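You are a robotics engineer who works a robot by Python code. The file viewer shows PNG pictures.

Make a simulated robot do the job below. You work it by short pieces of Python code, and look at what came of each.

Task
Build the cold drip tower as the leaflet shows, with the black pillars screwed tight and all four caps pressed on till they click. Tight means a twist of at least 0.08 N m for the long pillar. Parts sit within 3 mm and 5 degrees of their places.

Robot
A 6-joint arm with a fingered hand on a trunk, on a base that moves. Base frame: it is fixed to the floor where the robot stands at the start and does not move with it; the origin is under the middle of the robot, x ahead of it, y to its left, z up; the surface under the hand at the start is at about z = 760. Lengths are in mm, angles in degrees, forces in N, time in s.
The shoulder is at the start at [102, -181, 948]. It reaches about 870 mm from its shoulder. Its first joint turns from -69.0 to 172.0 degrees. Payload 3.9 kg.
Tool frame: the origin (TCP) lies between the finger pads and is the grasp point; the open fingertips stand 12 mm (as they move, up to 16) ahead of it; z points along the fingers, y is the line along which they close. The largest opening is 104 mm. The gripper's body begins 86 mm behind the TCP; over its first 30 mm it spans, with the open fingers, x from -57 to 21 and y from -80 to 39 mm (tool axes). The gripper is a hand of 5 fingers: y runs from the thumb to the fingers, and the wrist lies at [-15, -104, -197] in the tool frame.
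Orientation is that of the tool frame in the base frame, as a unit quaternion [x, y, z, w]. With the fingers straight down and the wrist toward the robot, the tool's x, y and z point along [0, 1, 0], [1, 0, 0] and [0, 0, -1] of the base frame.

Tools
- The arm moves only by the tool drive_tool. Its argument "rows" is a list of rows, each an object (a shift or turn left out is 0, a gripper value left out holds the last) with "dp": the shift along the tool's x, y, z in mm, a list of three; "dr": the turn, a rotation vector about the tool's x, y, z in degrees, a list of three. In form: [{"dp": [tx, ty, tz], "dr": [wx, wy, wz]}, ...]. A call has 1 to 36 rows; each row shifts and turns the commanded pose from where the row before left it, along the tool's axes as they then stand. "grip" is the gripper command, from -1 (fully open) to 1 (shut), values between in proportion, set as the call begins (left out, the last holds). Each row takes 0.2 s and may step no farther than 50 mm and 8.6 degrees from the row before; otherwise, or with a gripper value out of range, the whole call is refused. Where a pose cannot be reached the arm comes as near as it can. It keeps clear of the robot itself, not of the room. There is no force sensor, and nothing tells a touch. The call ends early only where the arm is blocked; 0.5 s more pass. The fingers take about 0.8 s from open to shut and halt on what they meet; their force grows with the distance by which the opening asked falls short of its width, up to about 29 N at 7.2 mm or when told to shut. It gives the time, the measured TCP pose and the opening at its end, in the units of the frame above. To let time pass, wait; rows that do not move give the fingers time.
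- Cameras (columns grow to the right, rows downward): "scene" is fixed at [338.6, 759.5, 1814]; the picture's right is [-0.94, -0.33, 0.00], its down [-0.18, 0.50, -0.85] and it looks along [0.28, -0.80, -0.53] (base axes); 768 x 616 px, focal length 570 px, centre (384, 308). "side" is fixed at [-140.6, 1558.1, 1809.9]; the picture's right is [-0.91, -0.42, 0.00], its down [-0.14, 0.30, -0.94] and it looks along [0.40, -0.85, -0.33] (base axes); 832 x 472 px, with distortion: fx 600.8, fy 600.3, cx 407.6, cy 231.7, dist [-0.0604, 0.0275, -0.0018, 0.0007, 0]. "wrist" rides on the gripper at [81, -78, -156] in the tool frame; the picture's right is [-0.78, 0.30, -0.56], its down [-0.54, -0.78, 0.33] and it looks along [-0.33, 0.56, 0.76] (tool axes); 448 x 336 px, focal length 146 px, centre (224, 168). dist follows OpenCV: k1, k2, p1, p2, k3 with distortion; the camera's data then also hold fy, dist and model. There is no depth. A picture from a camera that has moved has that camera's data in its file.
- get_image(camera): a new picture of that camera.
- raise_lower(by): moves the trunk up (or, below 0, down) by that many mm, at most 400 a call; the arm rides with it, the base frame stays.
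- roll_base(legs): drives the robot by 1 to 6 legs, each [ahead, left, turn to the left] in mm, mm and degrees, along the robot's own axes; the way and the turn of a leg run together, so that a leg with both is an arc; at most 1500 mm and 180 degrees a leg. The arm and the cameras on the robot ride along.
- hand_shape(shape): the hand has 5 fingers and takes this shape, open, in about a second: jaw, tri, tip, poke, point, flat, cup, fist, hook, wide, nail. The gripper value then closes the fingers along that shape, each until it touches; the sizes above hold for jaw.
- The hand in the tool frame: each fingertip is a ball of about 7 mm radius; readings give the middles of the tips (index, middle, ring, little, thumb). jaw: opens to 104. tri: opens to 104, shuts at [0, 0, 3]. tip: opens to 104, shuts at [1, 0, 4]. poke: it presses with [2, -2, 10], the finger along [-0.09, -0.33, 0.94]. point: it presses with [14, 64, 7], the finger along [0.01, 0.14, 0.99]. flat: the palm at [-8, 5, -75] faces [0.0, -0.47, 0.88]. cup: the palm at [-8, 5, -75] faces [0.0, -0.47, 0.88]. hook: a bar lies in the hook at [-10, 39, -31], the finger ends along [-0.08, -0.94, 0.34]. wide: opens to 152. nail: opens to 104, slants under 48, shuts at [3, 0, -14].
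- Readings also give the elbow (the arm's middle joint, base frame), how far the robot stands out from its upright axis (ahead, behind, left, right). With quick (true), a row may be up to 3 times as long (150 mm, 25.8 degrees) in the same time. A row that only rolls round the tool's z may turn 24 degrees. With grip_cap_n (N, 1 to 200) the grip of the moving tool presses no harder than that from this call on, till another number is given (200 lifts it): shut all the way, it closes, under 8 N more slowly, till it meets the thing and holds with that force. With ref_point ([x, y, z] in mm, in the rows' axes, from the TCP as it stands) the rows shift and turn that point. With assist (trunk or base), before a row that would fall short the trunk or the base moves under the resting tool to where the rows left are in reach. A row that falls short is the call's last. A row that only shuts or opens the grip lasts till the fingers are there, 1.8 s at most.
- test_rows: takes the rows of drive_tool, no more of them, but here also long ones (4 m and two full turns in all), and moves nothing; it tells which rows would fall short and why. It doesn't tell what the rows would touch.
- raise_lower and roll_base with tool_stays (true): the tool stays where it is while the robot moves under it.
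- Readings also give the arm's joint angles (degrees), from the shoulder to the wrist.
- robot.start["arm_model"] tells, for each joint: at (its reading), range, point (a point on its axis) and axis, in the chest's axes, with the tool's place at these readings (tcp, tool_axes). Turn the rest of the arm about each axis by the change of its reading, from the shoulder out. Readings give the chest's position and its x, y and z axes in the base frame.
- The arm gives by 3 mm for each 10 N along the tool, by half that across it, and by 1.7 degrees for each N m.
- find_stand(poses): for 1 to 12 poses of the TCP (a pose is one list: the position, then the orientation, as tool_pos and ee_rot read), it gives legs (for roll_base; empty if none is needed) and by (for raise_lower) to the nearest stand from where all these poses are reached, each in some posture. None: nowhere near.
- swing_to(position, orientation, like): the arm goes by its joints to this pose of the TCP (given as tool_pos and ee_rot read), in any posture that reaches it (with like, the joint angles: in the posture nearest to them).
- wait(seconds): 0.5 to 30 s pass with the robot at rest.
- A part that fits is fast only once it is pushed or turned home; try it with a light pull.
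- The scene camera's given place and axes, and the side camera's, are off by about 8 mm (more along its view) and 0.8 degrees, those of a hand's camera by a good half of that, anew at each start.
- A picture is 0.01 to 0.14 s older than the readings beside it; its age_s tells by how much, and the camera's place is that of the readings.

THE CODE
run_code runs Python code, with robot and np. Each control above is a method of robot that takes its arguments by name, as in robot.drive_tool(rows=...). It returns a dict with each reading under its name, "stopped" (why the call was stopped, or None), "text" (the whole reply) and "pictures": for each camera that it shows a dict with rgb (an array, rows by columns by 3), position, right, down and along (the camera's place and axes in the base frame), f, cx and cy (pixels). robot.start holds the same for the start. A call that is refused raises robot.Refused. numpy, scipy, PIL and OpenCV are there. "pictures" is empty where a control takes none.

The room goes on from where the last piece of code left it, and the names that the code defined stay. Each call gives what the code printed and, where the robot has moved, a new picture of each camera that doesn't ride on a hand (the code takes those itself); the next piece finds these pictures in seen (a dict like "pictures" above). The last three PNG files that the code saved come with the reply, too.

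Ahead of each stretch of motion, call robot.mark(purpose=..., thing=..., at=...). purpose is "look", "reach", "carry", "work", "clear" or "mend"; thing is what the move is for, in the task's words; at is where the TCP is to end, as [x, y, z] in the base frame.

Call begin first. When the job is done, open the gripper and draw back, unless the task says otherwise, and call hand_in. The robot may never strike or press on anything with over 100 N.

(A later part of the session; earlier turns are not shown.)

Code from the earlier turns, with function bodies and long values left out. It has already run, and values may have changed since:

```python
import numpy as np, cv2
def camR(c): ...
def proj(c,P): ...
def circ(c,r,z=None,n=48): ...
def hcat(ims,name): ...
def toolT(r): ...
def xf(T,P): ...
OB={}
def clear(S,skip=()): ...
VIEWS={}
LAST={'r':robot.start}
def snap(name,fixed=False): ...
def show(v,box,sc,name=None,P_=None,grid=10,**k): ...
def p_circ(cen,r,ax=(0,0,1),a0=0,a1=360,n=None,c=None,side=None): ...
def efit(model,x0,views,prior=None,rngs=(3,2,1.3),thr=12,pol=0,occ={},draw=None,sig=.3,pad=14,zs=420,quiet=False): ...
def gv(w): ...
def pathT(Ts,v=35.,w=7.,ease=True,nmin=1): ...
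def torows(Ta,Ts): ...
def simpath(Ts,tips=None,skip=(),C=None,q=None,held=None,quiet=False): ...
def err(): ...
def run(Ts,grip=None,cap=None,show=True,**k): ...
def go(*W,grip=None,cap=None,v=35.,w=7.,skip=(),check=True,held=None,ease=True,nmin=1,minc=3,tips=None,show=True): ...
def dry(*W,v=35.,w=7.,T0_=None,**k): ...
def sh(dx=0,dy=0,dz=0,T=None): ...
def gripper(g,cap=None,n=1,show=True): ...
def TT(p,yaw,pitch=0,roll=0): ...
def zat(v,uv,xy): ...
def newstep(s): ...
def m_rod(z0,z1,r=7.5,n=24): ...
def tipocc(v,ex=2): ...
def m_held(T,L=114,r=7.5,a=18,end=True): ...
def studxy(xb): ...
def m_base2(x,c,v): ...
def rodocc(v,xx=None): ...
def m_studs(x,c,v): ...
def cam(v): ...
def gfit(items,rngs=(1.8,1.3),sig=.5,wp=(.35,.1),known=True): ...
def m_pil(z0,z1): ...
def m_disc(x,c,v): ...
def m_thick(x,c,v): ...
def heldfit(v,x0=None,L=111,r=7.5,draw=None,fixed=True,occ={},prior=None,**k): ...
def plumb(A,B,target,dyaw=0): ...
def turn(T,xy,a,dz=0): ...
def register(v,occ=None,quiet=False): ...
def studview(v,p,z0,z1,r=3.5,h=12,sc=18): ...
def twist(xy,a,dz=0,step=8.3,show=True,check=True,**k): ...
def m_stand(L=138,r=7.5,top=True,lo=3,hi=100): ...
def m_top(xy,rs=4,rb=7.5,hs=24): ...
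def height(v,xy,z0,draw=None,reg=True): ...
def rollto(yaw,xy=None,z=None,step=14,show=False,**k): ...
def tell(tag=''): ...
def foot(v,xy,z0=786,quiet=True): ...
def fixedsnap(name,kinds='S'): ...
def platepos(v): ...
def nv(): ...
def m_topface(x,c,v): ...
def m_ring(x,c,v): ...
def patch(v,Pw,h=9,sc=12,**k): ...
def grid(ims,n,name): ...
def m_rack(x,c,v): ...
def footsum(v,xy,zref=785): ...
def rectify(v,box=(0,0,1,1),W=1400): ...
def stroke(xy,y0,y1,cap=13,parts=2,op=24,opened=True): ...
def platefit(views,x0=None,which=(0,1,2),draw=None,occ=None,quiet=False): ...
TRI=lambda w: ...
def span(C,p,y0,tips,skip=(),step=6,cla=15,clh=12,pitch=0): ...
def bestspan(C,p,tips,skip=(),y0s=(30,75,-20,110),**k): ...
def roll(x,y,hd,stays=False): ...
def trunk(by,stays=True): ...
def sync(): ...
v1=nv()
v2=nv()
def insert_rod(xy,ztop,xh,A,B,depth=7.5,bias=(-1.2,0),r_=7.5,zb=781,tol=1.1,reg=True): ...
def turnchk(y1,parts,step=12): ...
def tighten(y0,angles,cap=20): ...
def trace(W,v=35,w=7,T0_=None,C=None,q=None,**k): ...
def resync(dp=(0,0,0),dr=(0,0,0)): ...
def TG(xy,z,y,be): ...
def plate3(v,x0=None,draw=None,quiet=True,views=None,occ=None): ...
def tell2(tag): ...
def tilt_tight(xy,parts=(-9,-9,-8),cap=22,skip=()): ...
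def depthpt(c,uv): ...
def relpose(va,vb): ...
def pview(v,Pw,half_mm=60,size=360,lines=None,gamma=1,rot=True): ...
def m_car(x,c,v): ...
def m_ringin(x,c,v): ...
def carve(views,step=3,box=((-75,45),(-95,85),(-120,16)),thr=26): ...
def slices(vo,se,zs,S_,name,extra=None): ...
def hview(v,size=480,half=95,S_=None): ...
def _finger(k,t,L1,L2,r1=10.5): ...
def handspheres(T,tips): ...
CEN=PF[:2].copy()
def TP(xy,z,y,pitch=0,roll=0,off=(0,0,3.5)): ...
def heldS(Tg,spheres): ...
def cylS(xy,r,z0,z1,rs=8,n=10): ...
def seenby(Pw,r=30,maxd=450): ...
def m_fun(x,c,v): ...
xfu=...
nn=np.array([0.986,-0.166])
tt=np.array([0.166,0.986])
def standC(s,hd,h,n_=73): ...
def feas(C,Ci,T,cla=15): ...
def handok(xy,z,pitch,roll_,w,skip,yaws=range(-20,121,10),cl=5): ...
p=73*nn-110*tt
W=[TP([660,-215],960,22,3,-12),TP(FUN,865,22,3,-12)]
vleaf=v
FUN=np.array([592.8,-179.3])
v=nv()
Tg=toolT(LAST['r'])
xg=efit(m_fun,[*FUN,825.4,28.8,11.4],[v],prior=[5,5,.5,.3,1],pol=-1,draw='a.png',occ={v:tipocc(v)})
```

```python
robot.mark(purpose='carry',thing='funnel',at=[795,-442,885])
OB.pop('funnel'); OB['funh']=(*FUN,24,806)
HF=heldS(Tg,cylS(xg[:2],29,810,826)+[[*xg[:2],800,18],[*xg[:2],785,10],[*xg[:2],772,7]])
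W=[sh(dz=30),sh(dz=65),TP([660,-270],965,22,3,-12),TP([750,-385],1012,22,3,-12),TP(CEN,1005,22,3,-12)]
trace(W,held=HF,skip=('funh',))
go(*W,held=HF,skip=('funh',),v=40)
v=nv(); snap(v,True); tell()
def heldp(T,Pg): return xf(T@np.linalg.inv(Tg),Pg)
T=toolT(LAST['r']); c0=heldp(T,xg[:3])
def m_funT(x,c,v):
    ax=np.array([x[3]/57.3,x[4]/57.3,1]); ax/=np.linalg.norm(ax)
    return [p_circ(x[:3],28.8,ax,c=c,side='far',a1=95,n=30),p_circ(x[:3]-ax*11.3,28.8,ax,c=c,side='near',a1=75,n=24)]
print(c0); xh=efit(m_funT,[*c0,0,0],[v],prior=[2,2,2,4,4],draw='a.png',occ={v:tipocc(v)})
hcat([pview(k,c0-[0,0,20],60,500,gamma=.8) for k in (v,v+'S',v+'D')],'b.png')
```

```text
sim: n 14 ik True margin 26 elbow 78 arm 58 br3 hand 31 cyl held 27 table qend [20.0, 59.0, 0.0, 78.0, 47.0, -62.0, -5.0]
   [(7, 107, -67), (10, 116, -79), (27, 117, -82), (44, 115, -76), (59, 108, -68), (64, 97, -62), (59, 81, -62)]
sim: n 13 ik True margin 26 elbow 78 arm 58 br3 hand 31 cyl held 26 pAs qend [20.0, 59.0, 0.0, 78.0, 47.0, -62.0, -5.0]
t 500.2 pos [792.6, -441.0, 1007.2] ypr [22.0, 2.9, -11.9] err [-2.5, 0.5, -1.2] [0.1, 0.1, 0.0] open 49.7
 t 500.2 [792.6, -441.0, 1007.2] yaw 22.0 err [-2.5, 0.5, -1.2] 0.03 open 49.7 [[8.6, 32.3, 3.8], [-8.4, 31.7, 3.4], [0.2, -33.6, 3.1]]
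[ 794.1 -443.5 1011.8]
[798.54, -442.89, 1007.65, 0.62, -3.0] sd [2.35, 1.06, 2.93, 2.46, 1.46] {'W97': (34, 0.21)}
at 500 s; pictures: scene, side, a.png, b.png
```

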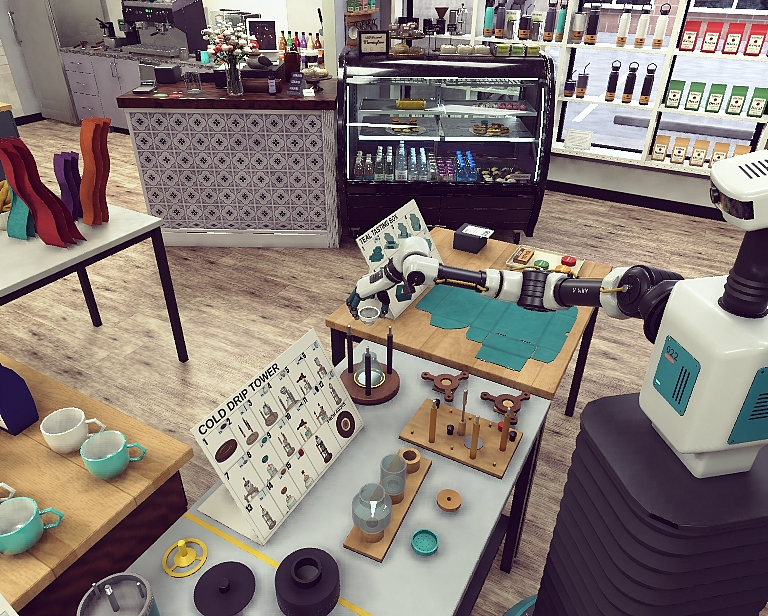

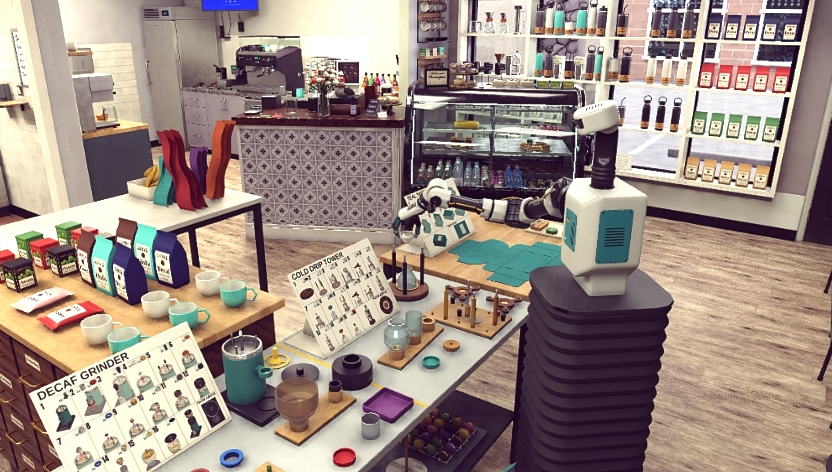

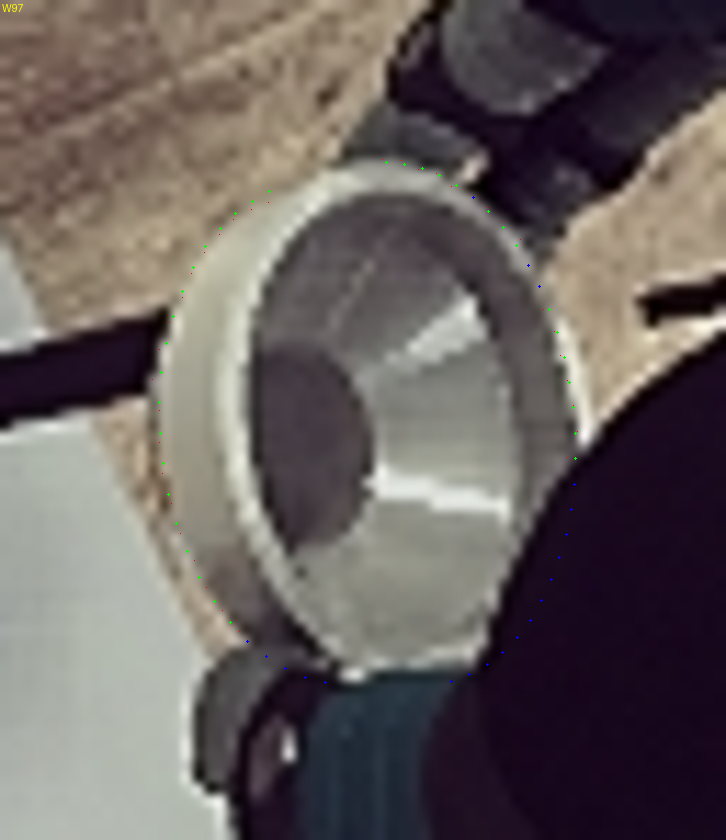

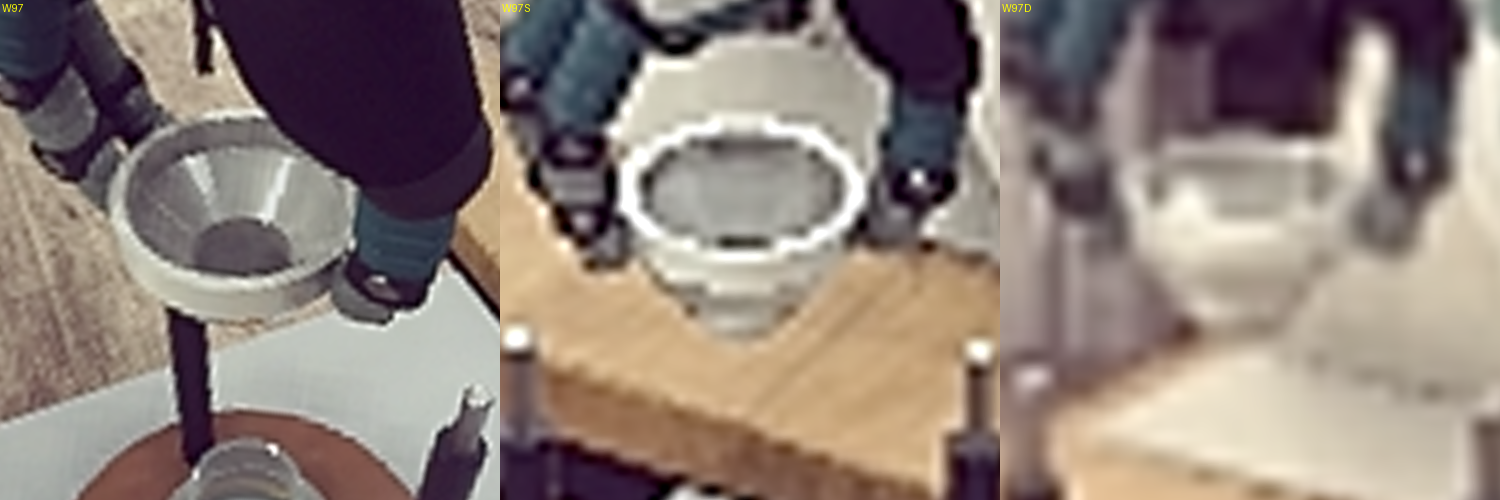

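```python
def axv(a,b): ax=np.array([np.tan(np.radians(a)),np.tan(np.radians(b)),1]); return ax/np.linalg.norm(ax)
def m_funT(x,c,v,ri=25.2,rt=12.2,dt=27):
    ax=axv(x[3],x[4]); L=[p_circ(x[:3],28.8,ax,c=c,side='far',a1=95,n=30),p_circ(x[:3]-ax*11.3,28.8,ax,c=c,side='near',a1=75,n=24)]
    if VIEWS[v][0]=='W':
        ri,rt,dt=FI; L+=[p_circ(x[:3],ri,ax,n=48),p_circ(x[:3]-ax*dt,rt,ax,c=c,side='far',a1=80,n=20)]
    return L
def m_funI(x,c,v): return [p_circ([*xg[:2],825.4],x[0],n=48),p_circ([*xg[:2],825.4-x[2]],x[1],c=c,side='far',a1=80,n=20)]
FI=efit(m_funI,[25.3,12.2,27],['W95','W96'],prior=[1,2,4],draw='c.png',occ={k:tipocc(k) for k in ('W95','W96')})
x96=efit(m_funT,[*xg[:3],0,0],['W96','W96S'],prior=[2,2,2,4,4],occ={'W96':tipocc('W96')})
xh=efit(m_funT,[*c0,0,0],[v,v+'S'],prior=[3,3,3,5,5],draw='a.png',occ={v:tipocc(v)}); print(c0)
```

```text
[25.85, 11.8, 21.51] sd [0.12, 0.5, 0.76] {'W95': (68, 0.3), 'W96': (50, 0.18)}
[593.81, -179.65, 824.65, -0.64, 0.28] sd [0.32, 0.23, 0.38, 0.49, 0.52] {'W96': (83, 0.14), 'W96S': (53, 0.31)}
[798.65, -443.14, 1007.78, -1.53, 0.53] sd [0.5, 0.27, 0.56, 0.5, 0.68] {'W97': (85, 0.19), 'W97S': (51, 0.44)}
[ 794.1 -443.5 1011.8]
at 500 s; pictures: c.png, a.png
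```

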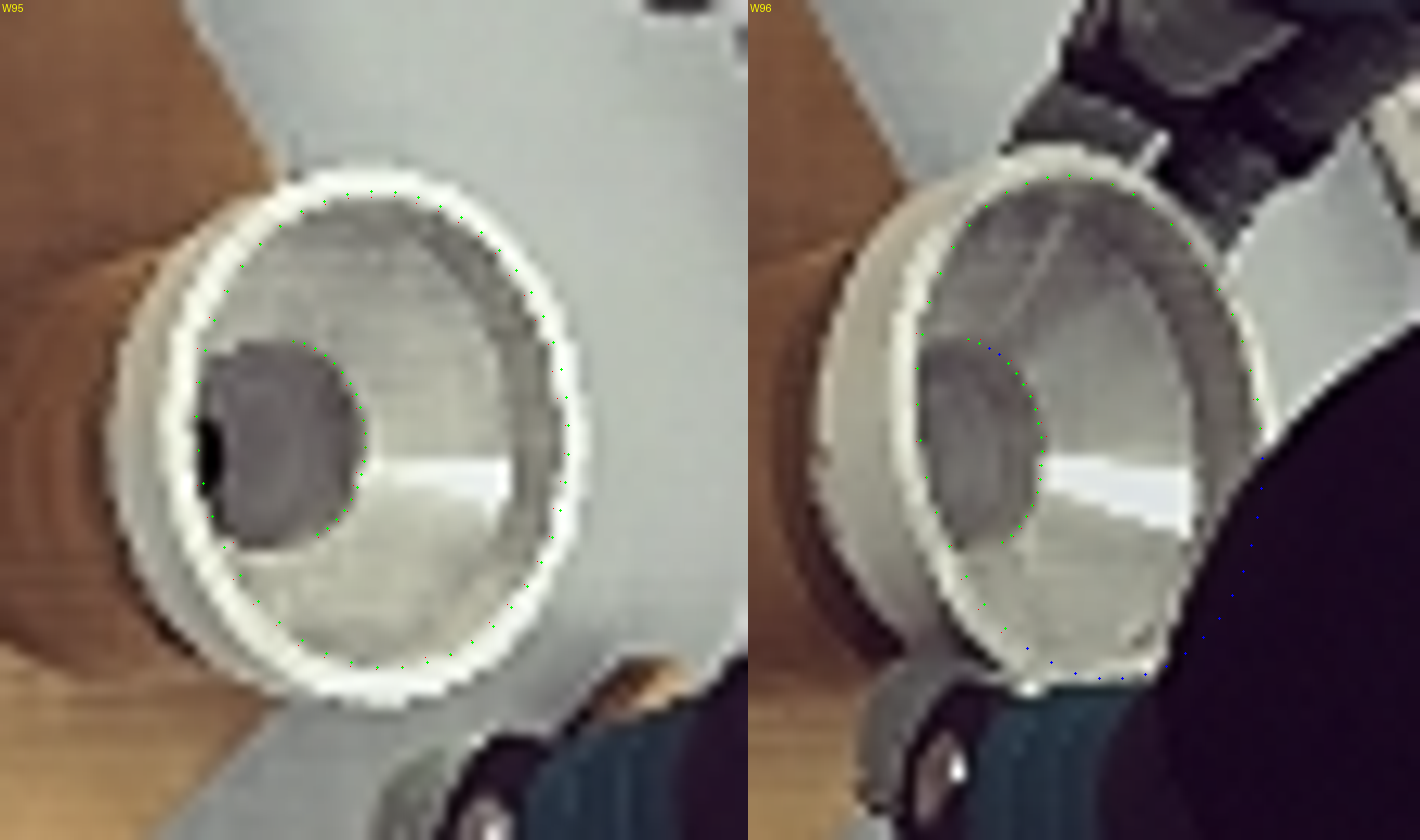

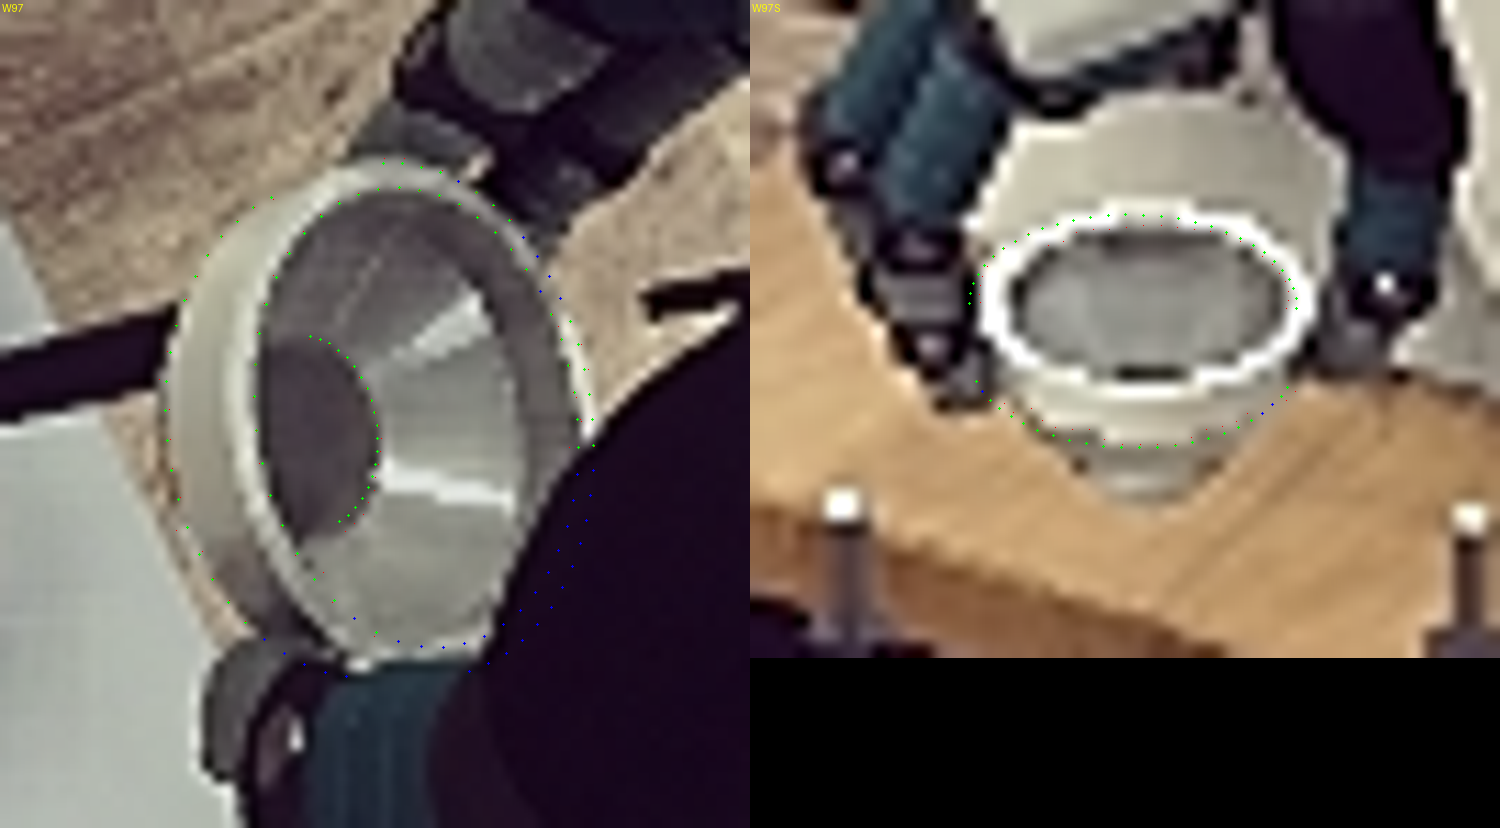

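```python
resync((-1.5,0.8,-1))
NK=CEN+[-0.5,-0.4]
tg=NK-(c0[:2]-xf(T,[0,0,3.5])[:2])+[0.5,0.3]; print(tg)
go(TP(tg,960,22,3,-12),TP(tg,892,22,3,-12),v=25,skip=('carafe','carafeb','plate'))
v=nv(); snap(v,True); T=toolT(LAST['r']); c0=heldp(T,xg[:3]); print(c0)
L=[circ([*CEN,864.5],20.3),(circ(c0,28.8),(255,0,0))]
grid([pview(k,[*CEN,870],60,500,L if j else None,gamma=.8) for j in (0,1) for k in (v,v+'S',v+'D')],3,'a.png')
```

```text
[ 794.5 -440.3]
sim: n 6 ik True margin 54 elbow 66 arm 108 pBs hand 13 pCs  qend [19.0, 49.0, 0.0, 66.0, 41.0, -51.0, -12.0]
t 501.8 pos [794.5, -441.4, 894.6] ypr [22.0, 2.9, -11.9] err [0.4, -1.7, -0.8] [0.1, 0.1, 0.0] open 49.0
[ 796.  -443.9  899.2]
at 502 s; pictures: scene, side, a.png
```

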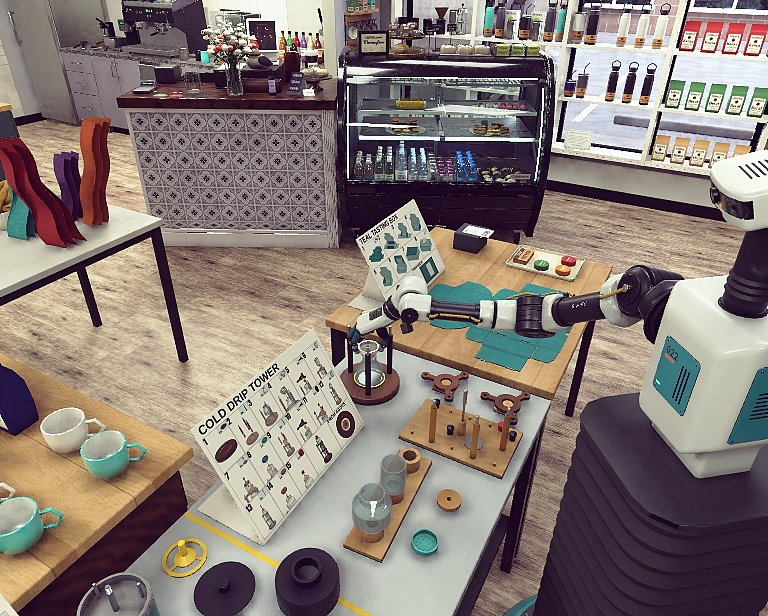

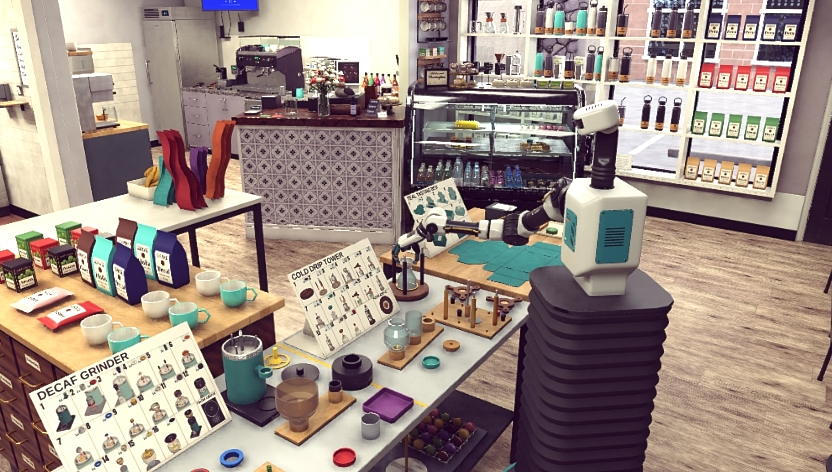

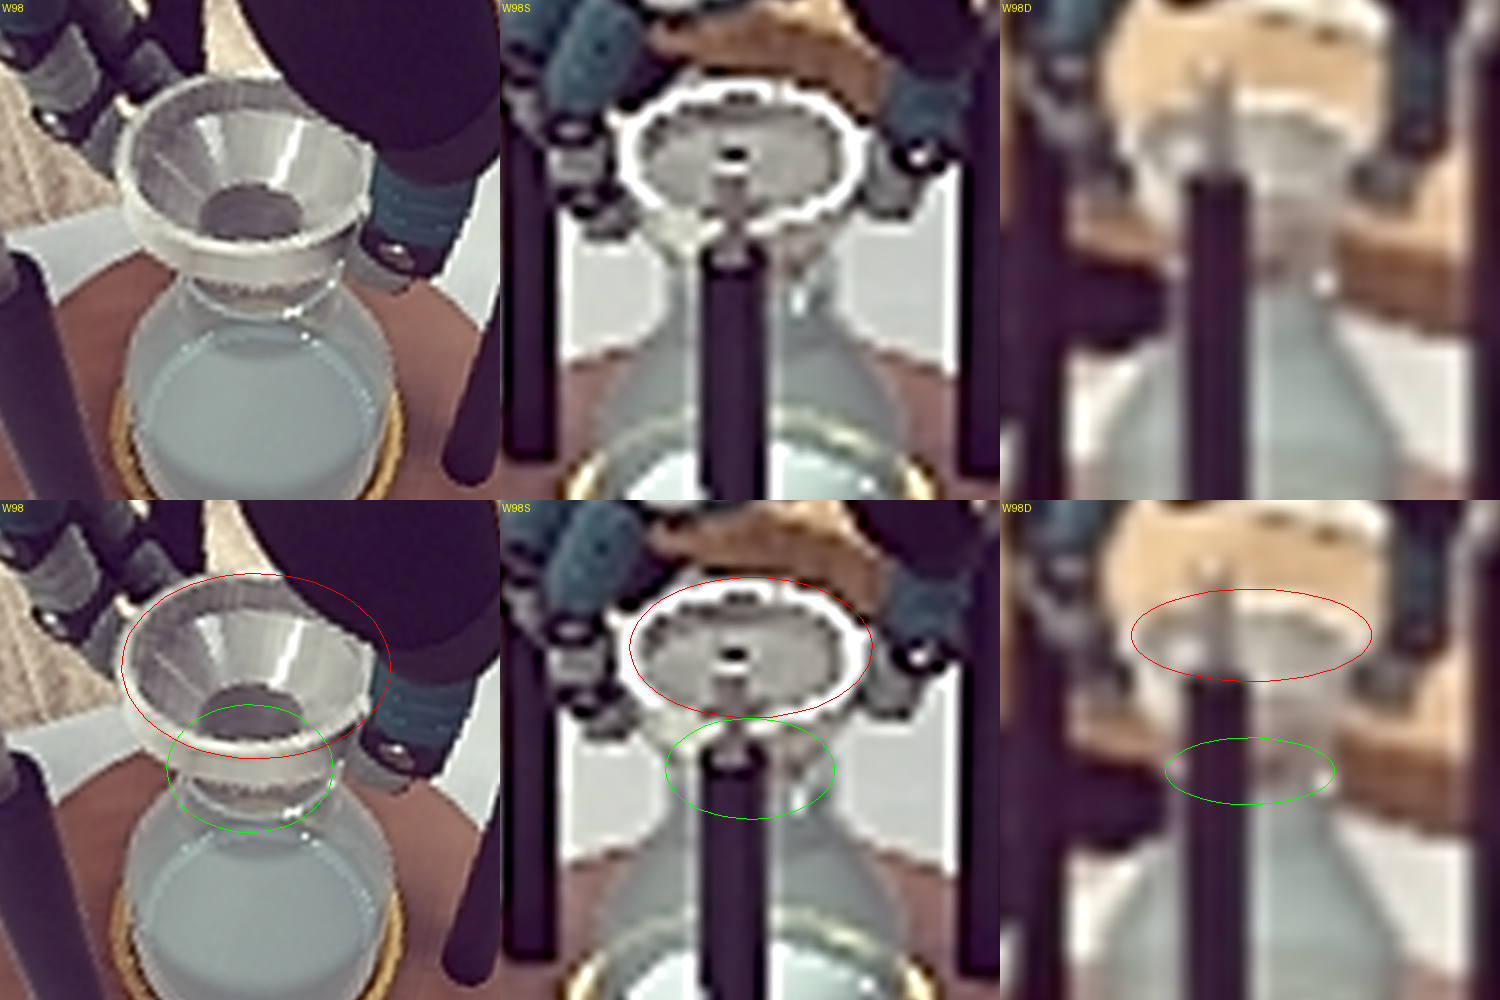

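```python
register(v,np.vstack([tipocc(v),[[*CEN,820,42],[*CEN,800,42],[*CEN,885,34]]]))
def m_funT(x,c,v):
    ax=axv(x[3],x[4]); k=x[5]; L=[p_circ(x[:3],28.8+k,ax,c=c,side='far',a1=95,n=30),p_circ(x[:3]-ax*11.3,28.8+k,ax,c=c,side='near',a1=75,n=24)]
    if VIEWS[v][0]=='W':
        ri,rt,dt=FI; L+=[p_circ(x[:3],ri-k,ax,n=48),p_circ(x[:3]-ax*dt,rt,ax,c=c,side='far',a1=80,n=20)]
    return L
x96=efit(m_funT,[*xg[:3],0,0,0],['W96'],prior=[1,1,1,4,4,1],occ={'W96':tipocc('W96')},rngs=(2,1.5,1.2))
xh=efit(m_funT,[*(c0+[0.5,1,-1]),1,2,0],[v],prior=[1.5,1.5,1,5,5,1],draw='a.png',occ={v:tipocc(v)},rngs=(2,1.5,1.2)); print(c0)
```

```text
reg W98 [-2.1, -0.12, 0.16, -0.3, 0.03, -0.05] 38 med 0.06
[593.55, -179.61, 825.08, -0.45, 0.33, -0.01] sd [0.73, 0.32, 0.81, 0.53, 0.58, 0.12] {'W96': (83, 0.12)}
[797.49, -441.56, 897.85, -0.43, 0.23, -0.05] sd [0.72, 0.33, 0.82, 0.48, 0.59, 0.12] {'W98': (88, 0.16)}
[ 796.  -443.9  899.2]
at 502 s; pictures: a.png
```

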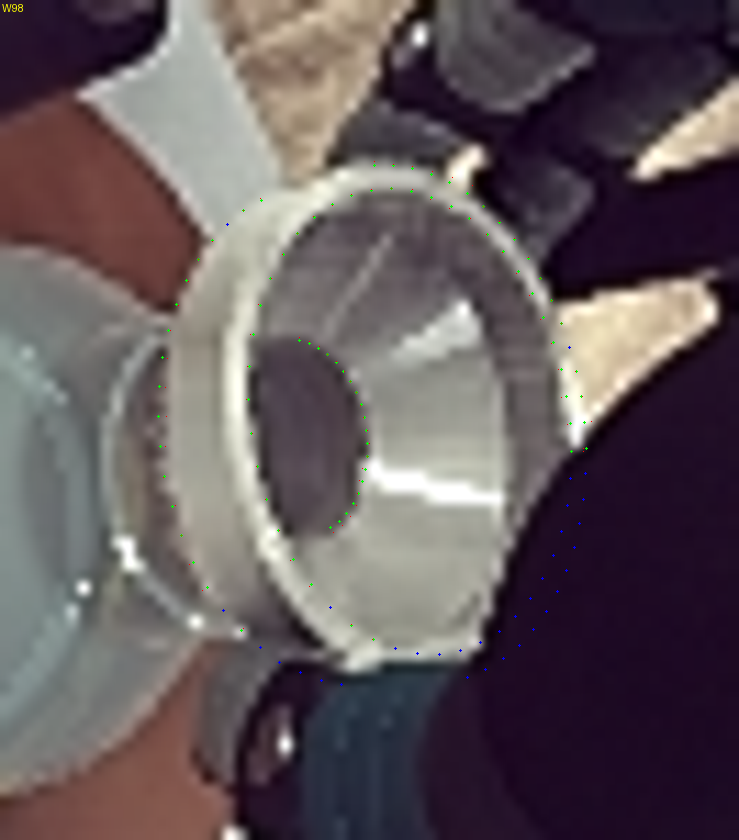

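```python
go(sh(-2,-0.6,-4),sh(-2,-0.6,-11),v=5,skip=('carafe','carafeb','plate'),show=False); tell()
for i in range(4):
    if err()[0][2]>0.9: break
    go(sh(dz=-2.5),v=5,skip=('carafe','carafeb','plate'),show=False); tell()
v=nv(); snap(v,True); T=toolT(LAST['r']); c0=heldp(T,xg[:3]); print(c0)
register(v,np.vstack([tipocc(v),[[*CEN,820,42],[*CEN,800,42],[*CEN,875,34]]]))
xh=efit(m_funT,[*(c0+[1,1.5,-1]),0,0,0],[v],prior=[1.5,1.5,1,5,5,1],draw='b.png',occ={v:tipocc(v)},rngs=(2,1.5,1.2))
L=[circ([*CEN,864.5],20.3),(circ([*CEN,xh[2]],28.8),(255,0,0))]
grid([pview(k,[*CEN,870],60,500,L if j else None,gamma=.8) for j in (0,1) for k in (v,v+'S',v+'D')],3,'a.png')
```

```text
t 503.1 [792.1, -441.1, 885.5] yaw 22.0 err [0.0, -0.8, 1.1] 0.03 open 49.0 [[8.7, 31.3, 4.0], [-9.6, 32.1, 4.3], [-1.1, -33.3, 3.5]]
[ 793.6 -443.6  890.1]
reg W99 [-1.31, -0.12, 0.42, -0.14, 0.05, -0.05] 36 med 0.07
[794.17, -442.61, 888.08, 0.0, -0.01, -0.08] sd [0.8, 0.36, 0.9, 0.48, 0.54, 0.12] {'W99': (88, 0.12)}
at 503 s; pictures: scene, side, b.png, a.png
```

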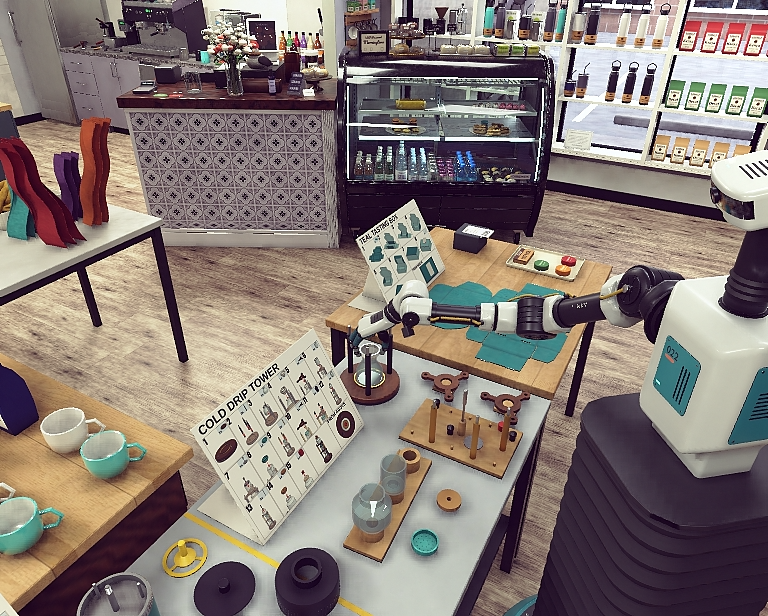

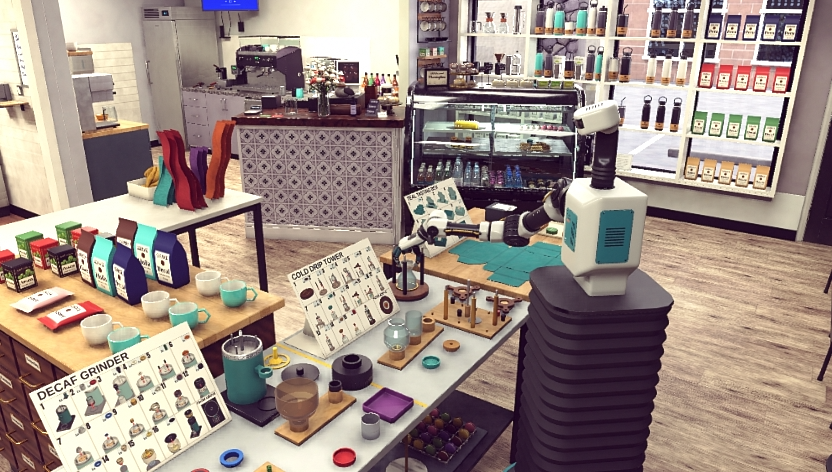

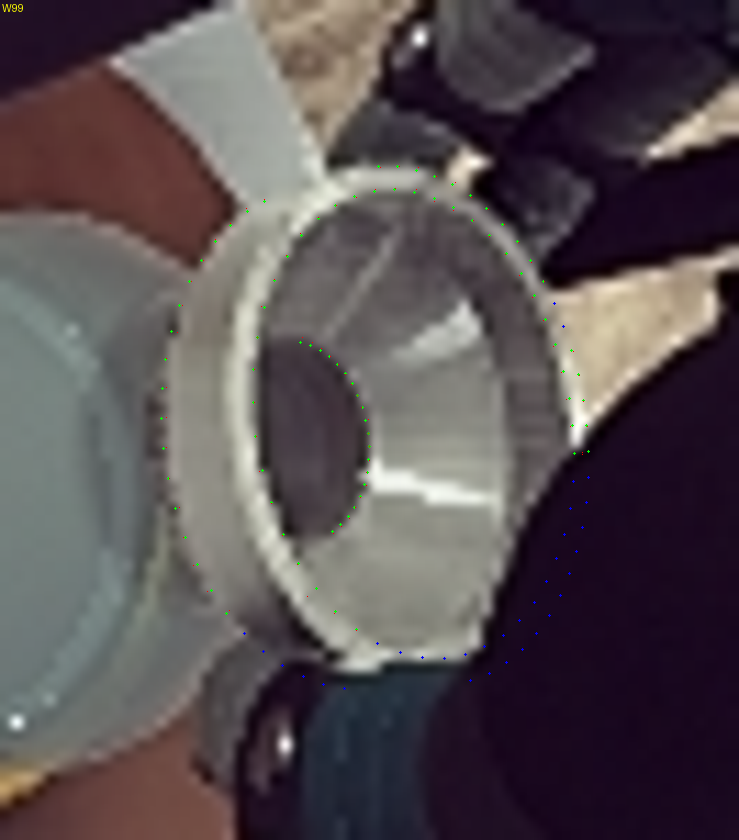

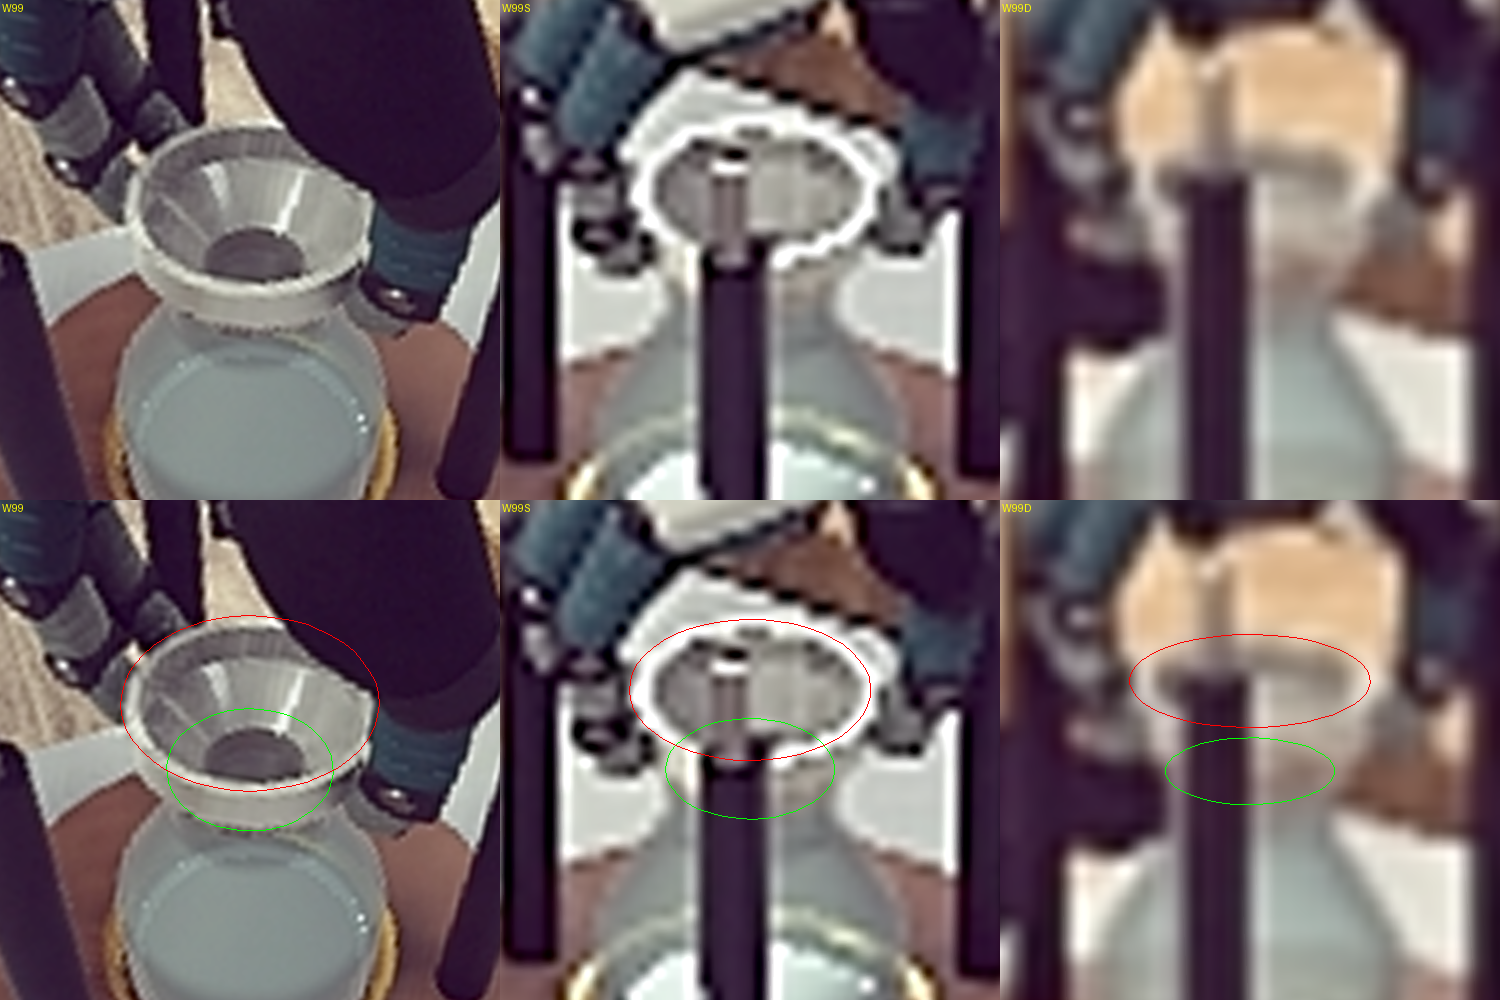

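```python
go(sh(0.5,0,-2.2),v=5,skip=('carafe','carafeb','plate'),show=False); tell()
c_=seenby([582,-511.5,778],75,520); print(c_)
```

```text
t 503.4 [792.2, -441.1, 885.1] yaw 22.0 err [-0.4, -0.8, 2.9] 0.04 open 49.6 [[8.7, 31.3, 4.0], [-9.6, 32.1, 4.3], [-1.1, -33.3, 3.5]]
[('W37', 382, 46, 20, 'occ'), ('W38', 381, 45, 19, 'occ'), ('W39', 381, 45, 20, 'occ'), ('W40', 382, 45, 19, 'occ'), ('W41', 383, 45, 18, 'occ'), ('W42', 384, 45, 18, 'occ'), ('W43', 383, 45, 18, 'occ'), ('W44', 384, 45, 18, 'occ'), ('W45', 383, 45, 18, 'occ'), ('W47', 381, 45, 19, 'occ'), ('W52', 434, 38, 43, 'occ'), ('W53', 433, 39, 41, 'occ'), ('W54', 433, 39, 41, 'occ'), ('W55', 433, 39, 41, 'occ'), ('W56', 434, 39, 41, 'occ'), ('W57', 432, 39, 41, 'occ'), ('W58', 432, 39, 41, 'occ'), ('W59', 432, 39, 41, 'occ'), ('W60', 433, 39, 41, 'occ'), ('W61', 432, 39, 41, 'occ'), ('W67', 357, 55, 56, 'occ'), ('W68', 365, 53, 57, 'occ'), ('W69', 373, 52, 57, 'occ'), ('W70', 372, 52, 56, 'occ'), ('W73', 357, 54, 57, 'occ'), ('W74', 371, 52, 57, 'occ'), ('W75', 370, 52, 56, 'occ'), ('W79', 326, 63, 39, 'occ'), ('W80', 325, 63, 39, 'occ')]
at 503 s; pictures: scene, side
```

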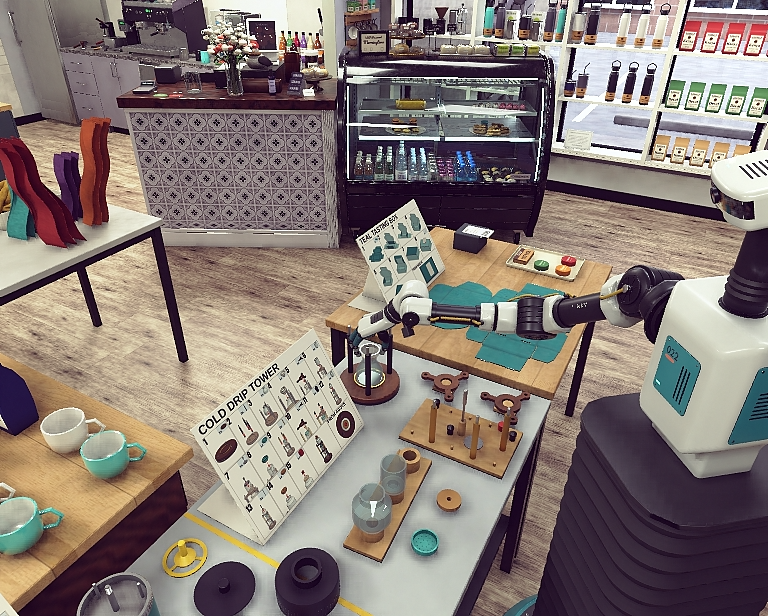

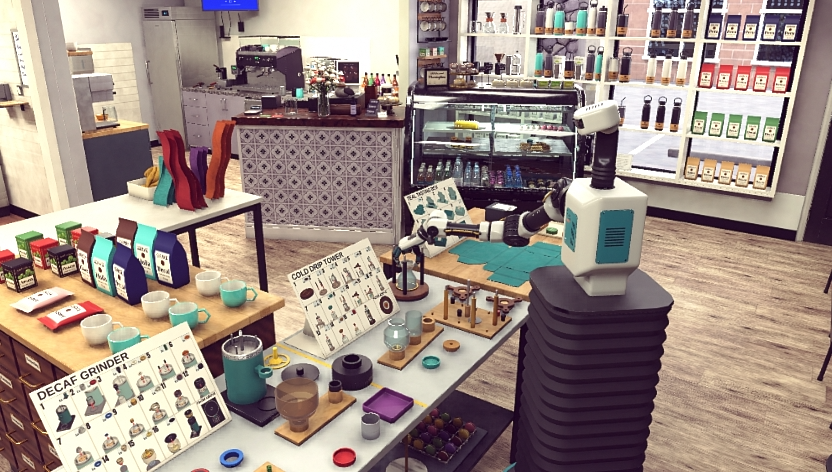

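```python
SP1=np.array([582,-511.5]); SP2=np.array([400.2,-480])
c1=[x for x in seenby([*SP1,778],30,600) if not x[4]]; c2=[x for x in seenby([*SP2,778],30,600) if not x[4]]
print(c1); print(c2)
v1=[x[0] for x in sorted(c1,key=lambda x:x[1])][:3]; v2=[x[0] for x in sorted(c2,key=lambda x:x[1])][:3]
grid([pview(k,[*SP1,775],90,390,gamma=.8) for k in v1+['W99S']]+[pview(k,[*SP2,775],90,390,gamma=.8) for k in v2+['W99S']],4,'a.png')
rectify('W94').save('b.png')
```

```text
Traceback (most recent call last):
  File "code119", line 2, in <module>
    c1=[x for x in seenby([*SP1,778],30,600) if not x[4]]; c2=[x for x in seenby([*SP2,778],30,600) if not x[4]]
                   ~~~~~~^^^^^^^^^^^^^^^^^^^
  File "code105", line 7, in seenby
    S=tipocc(v_,0); sv=S[:,:3]-cc['position']; al=sv@d/D; pe=np.sqrt(np.maximum((sv**2).sum(1)-al**2,0)); oc=((pe<S[:,3])&(al>15)&(al<D)).any()
  File "code25", line 9, in tipocc
    c=VIEWS[v][1]; S=handspheres(c['T'],c['tips']); S[:,3]+=ex; return S
                                 ~^^^^^
KeyError: 'T'
at 503 s; pictures: none, as the robot has not moved
```

```python
def seenby(Pw,r=30,maxd=450):
    o=[]
    for v_,(k,c) in VIEWS.items():
        if k!='W' or 'T' not in c: continue
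        cc=cam(v_); uv=proj(cc,circ(Pw,r,n=12)); d=np.array(Pw,float)-cc['position']; D=np.linalg.norm(d)
        if (uv[:,0]>0).all() and (uv[:,0]<448).all() and (uv[:,1]>0).all() and (uv[:,1]<336).all() and d@camR(cc)[2]>0 and D<maxd:
            S=tipocc(v_,0); sv=S[:,:3]-cc['position']; al=sv@d/D; pe=np.sqrt(np.maximum((sv**2).sum(1)-al**2,0)); oc=((pe<S[:,3])&(al>15)&(al<D)).any()
            o.append((v_,int(D),int(np.degrees(np.arctan2(-d[2],np.hypot(*d[:2])))),int(np.degrees(np.arctan2(-d[1],-d[0]))),'occ' if oc else ''))
    return o
c1=[x for x in seenby([*SP1,778],30,600) if not x[4]]; c2=[x for x in seenby([*SP2,778],30,600) if not x[4]]
print(c1); print(c2)
v1=[x[0] for x in sorted(c1,key=lambda x:x[1])][:3]; v2=[x[0] for x in sorted(c2,key=lambda x:x[1])][:3]
grid([pview(k,[*SP1,775],90,390,gamma=.8) for k in v1+['W99S']]+[pview(k,[*SP2,775],90,390,gamma=.8) for k in v2+['W99S']],4,'a.png')
rectify('W94').save('b.png')
```

```text
[('W17', 434, 38, 28, ''), ('W18', 434, 38, 28, ''), ('W19', 434, 38, 28, ''), ('W20', 434, 38, 28, ''), ('W21', 434, 38, 28, ''), ('W22', 434, 38, 28, ''), ('W23', 433, 38, 28, ''), ('W25', 432, 37, 28, ''), ('W26', 433, 38, 28, ''), ('W27', 433, 38, 28, ''), ('W28', 432, 38, 28, ''), ('W29', 432, 37, 28, ''), ('W30', 432, 38, 28, ''), ('W33', 439, 47, 127, ''), ('W34', 301, 76, -13, ''), ('W35', 288, 76, -14, ''), ('W36', 280, 76, -17, ''), ('W46', 345, 53, 37, ''), ('W63', 398, 43, 54, '')]
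[('W37', 513, 32, 8, ''), ('W38', 514, 32, 7, ''), ('W39', 514, 32, 7, ''), ('W40', 515, 32, 7, ''), ('W41', 517, 31, 7, ''), ('W42', 518, 32, 7, ''), ('W43', 518, 32, 7, ''), ('W44', 518, 31, 7, ''), ('W45', 517, 31, 7, ''), ('W47', 515, 32, 7, ''), ('W52', 545, 29, 24, ''), ('W53', 547, 30, 23, ''), ('W54', 547, 30, 23, ''), ('W55', 548, 29, 23, ''), ('W57', 546, 30, 23, ''), ('W58', 546, 30, 23, ''), ('W59', 547, 29, 23, ''), ('W60', 547, 30, 23, ''), ('W61', 546, 29, 23, '')]
at 503 s; pictures: a.png, b.png
```

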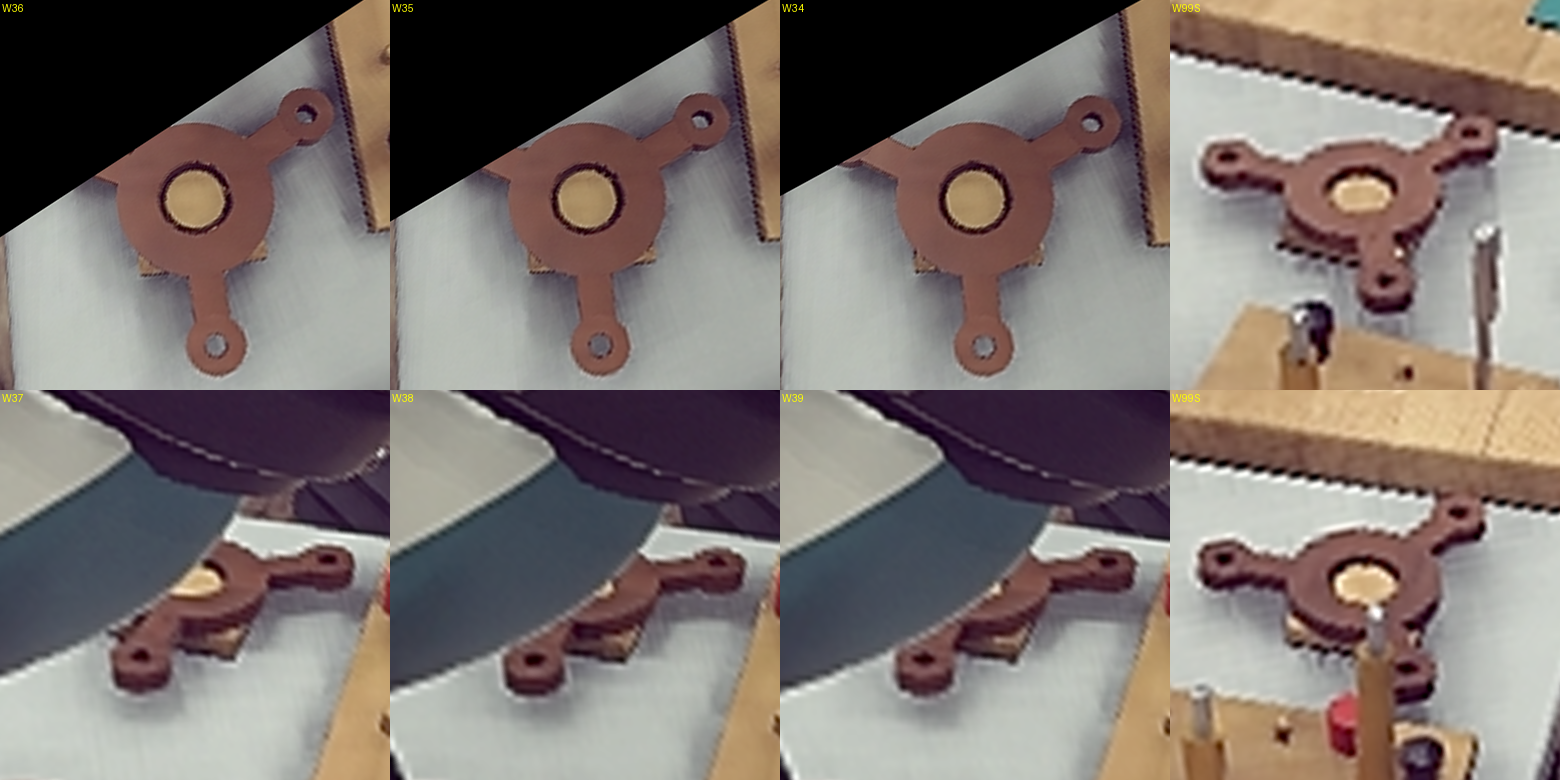

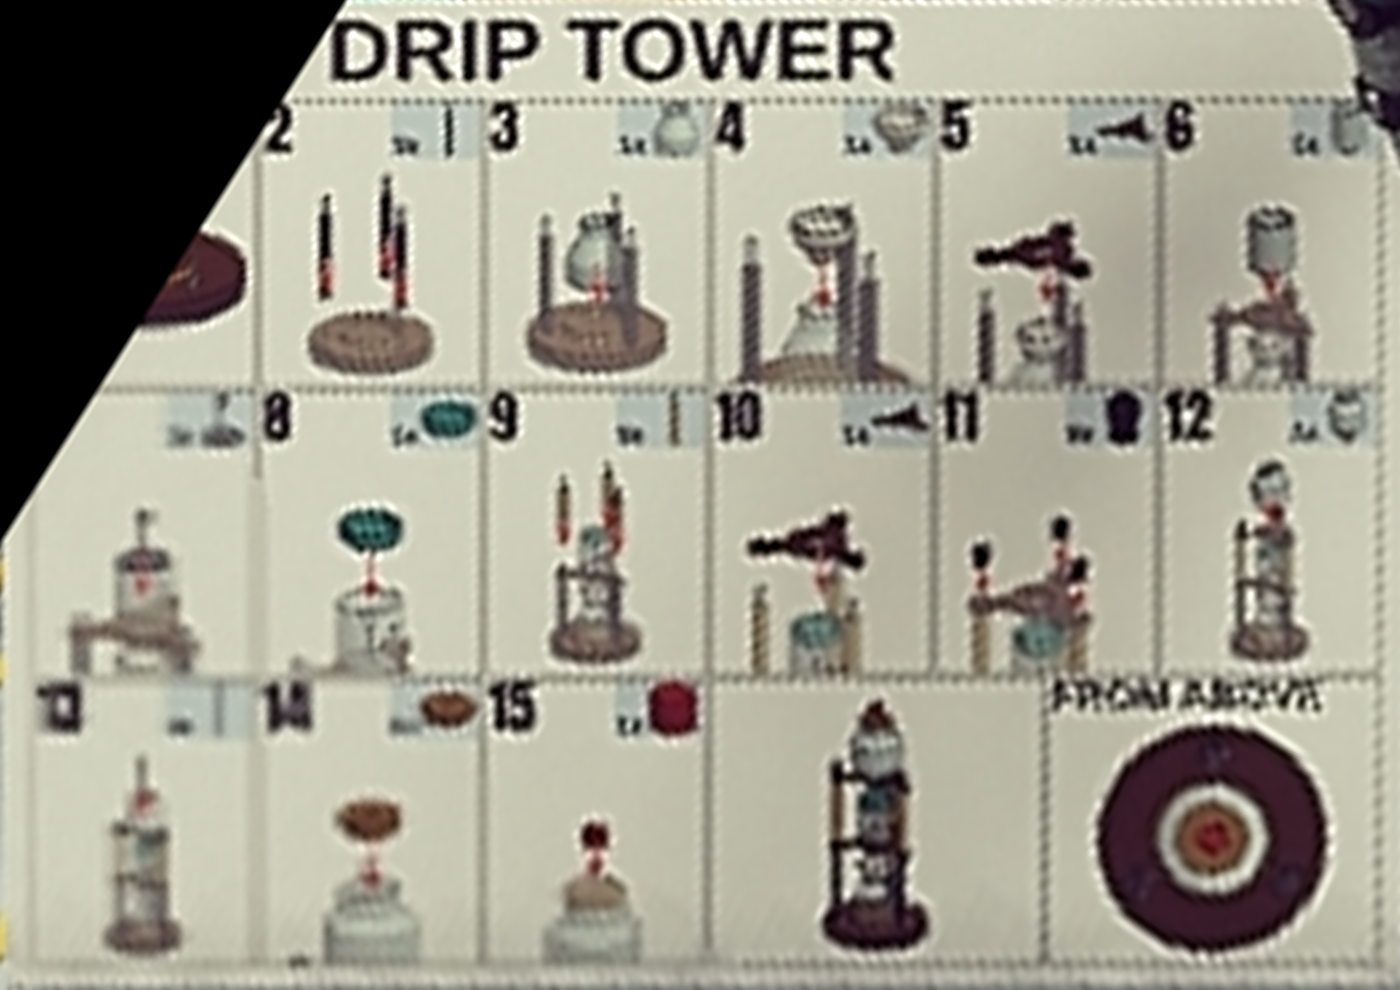

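```python
robot.mark(purpose='clear',thing='funnel',at=[790,-441,970])
OB['funnelT']=(*CEN,29,888)
SK=('carafe','carafeb','plate','funnelT')
go(sh(0.5,0,2.5),grip=gv(67),nmin=2,skip=SK,show=False); tell('open')
v=nv(); snap(v,True); vrel=v
W1=[sh(1,0,25),TP(CEN+[-3,0],965,22,3,-12)]; W2=[TP([700,-478],975,24,1,-5),TP([600,-507],900,26,0,0),TP(SP1,835,26.3,0,0)]
trace(W1+W2,tips=TRI(68),skip=SK)
go(*W1,skip=SK,ease=False,v=30)
robot.mark(purpose='reach',thing='three-armed plate',at=[582,-511,777])
go(*W2,grip=gv(88),tips=TRI(88),v=40)
v=nv(); snap(v,True)
L=[circ([*CEN,864.5],20.3),(circ([*CEN,888],28.8),(255,0,0))]
grid([pview(k,[*CEN,870],60,500,L if j else None,gamma=.8) for j in (0,1) for k in (vrel,v+'S',v+'D')],3,'a.png')
hcat([pview(v,[*SP1,778],95,780,gamma=.8),pview(v+'S',[*SP1,778],95,780,gamma=.8)],'b.png')
```

```text
open t 504.3 [793.1, -440.8, 886.3] yaw 22.0 err [0.0, -0.5, 1.6] 0.03 open 68.3 [[8.9, 39.8, 4.8], [-8.6, 41.1, 4.5], [0.2, -41.8, 3.3]]
sim: n 13 ik False margin 0 elbow 67 arm 114 pBs hand 13 pCs  qend [-45.0, 110.0, 0.0, 78.0, 164.0, -7.0, -158.0]
   [(49, 67, -51), (56, 75, -57), None, None, None, None, None]
sim: n 3 ik True margin 57 elbow 69 arm 125 pBs hand 14 pCs  qend [17.0, 56.0, 0.0, 76.0, 45.0, -58.0, -6.0]
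t 505.5 pos [792.4, -441.7, 967.0] ypr [21.9, 2.9, -11.8] err [0.3, -0.2, -1.4] [0.1, 0.2, -0.1] open 68.4
sim: n 9 ik False margin 21 elbow 78 arm 151 needle hand 29 pBs  qend [-44.0, 108.0, 0.0, 79.0, 141.0, -8.0, -138.0]
Traceback (most recent call last):
  File "code121", line 10, in <module>
    go(*W2,grip=gv(88),tips=TRI(88),v=40)
    ~~^^^^^^^^^^^^^^^^^^^^^^^^^^^^^^^^^^^
AssertionError: path refused by my check
at 505 s; pictures: scene, side
```

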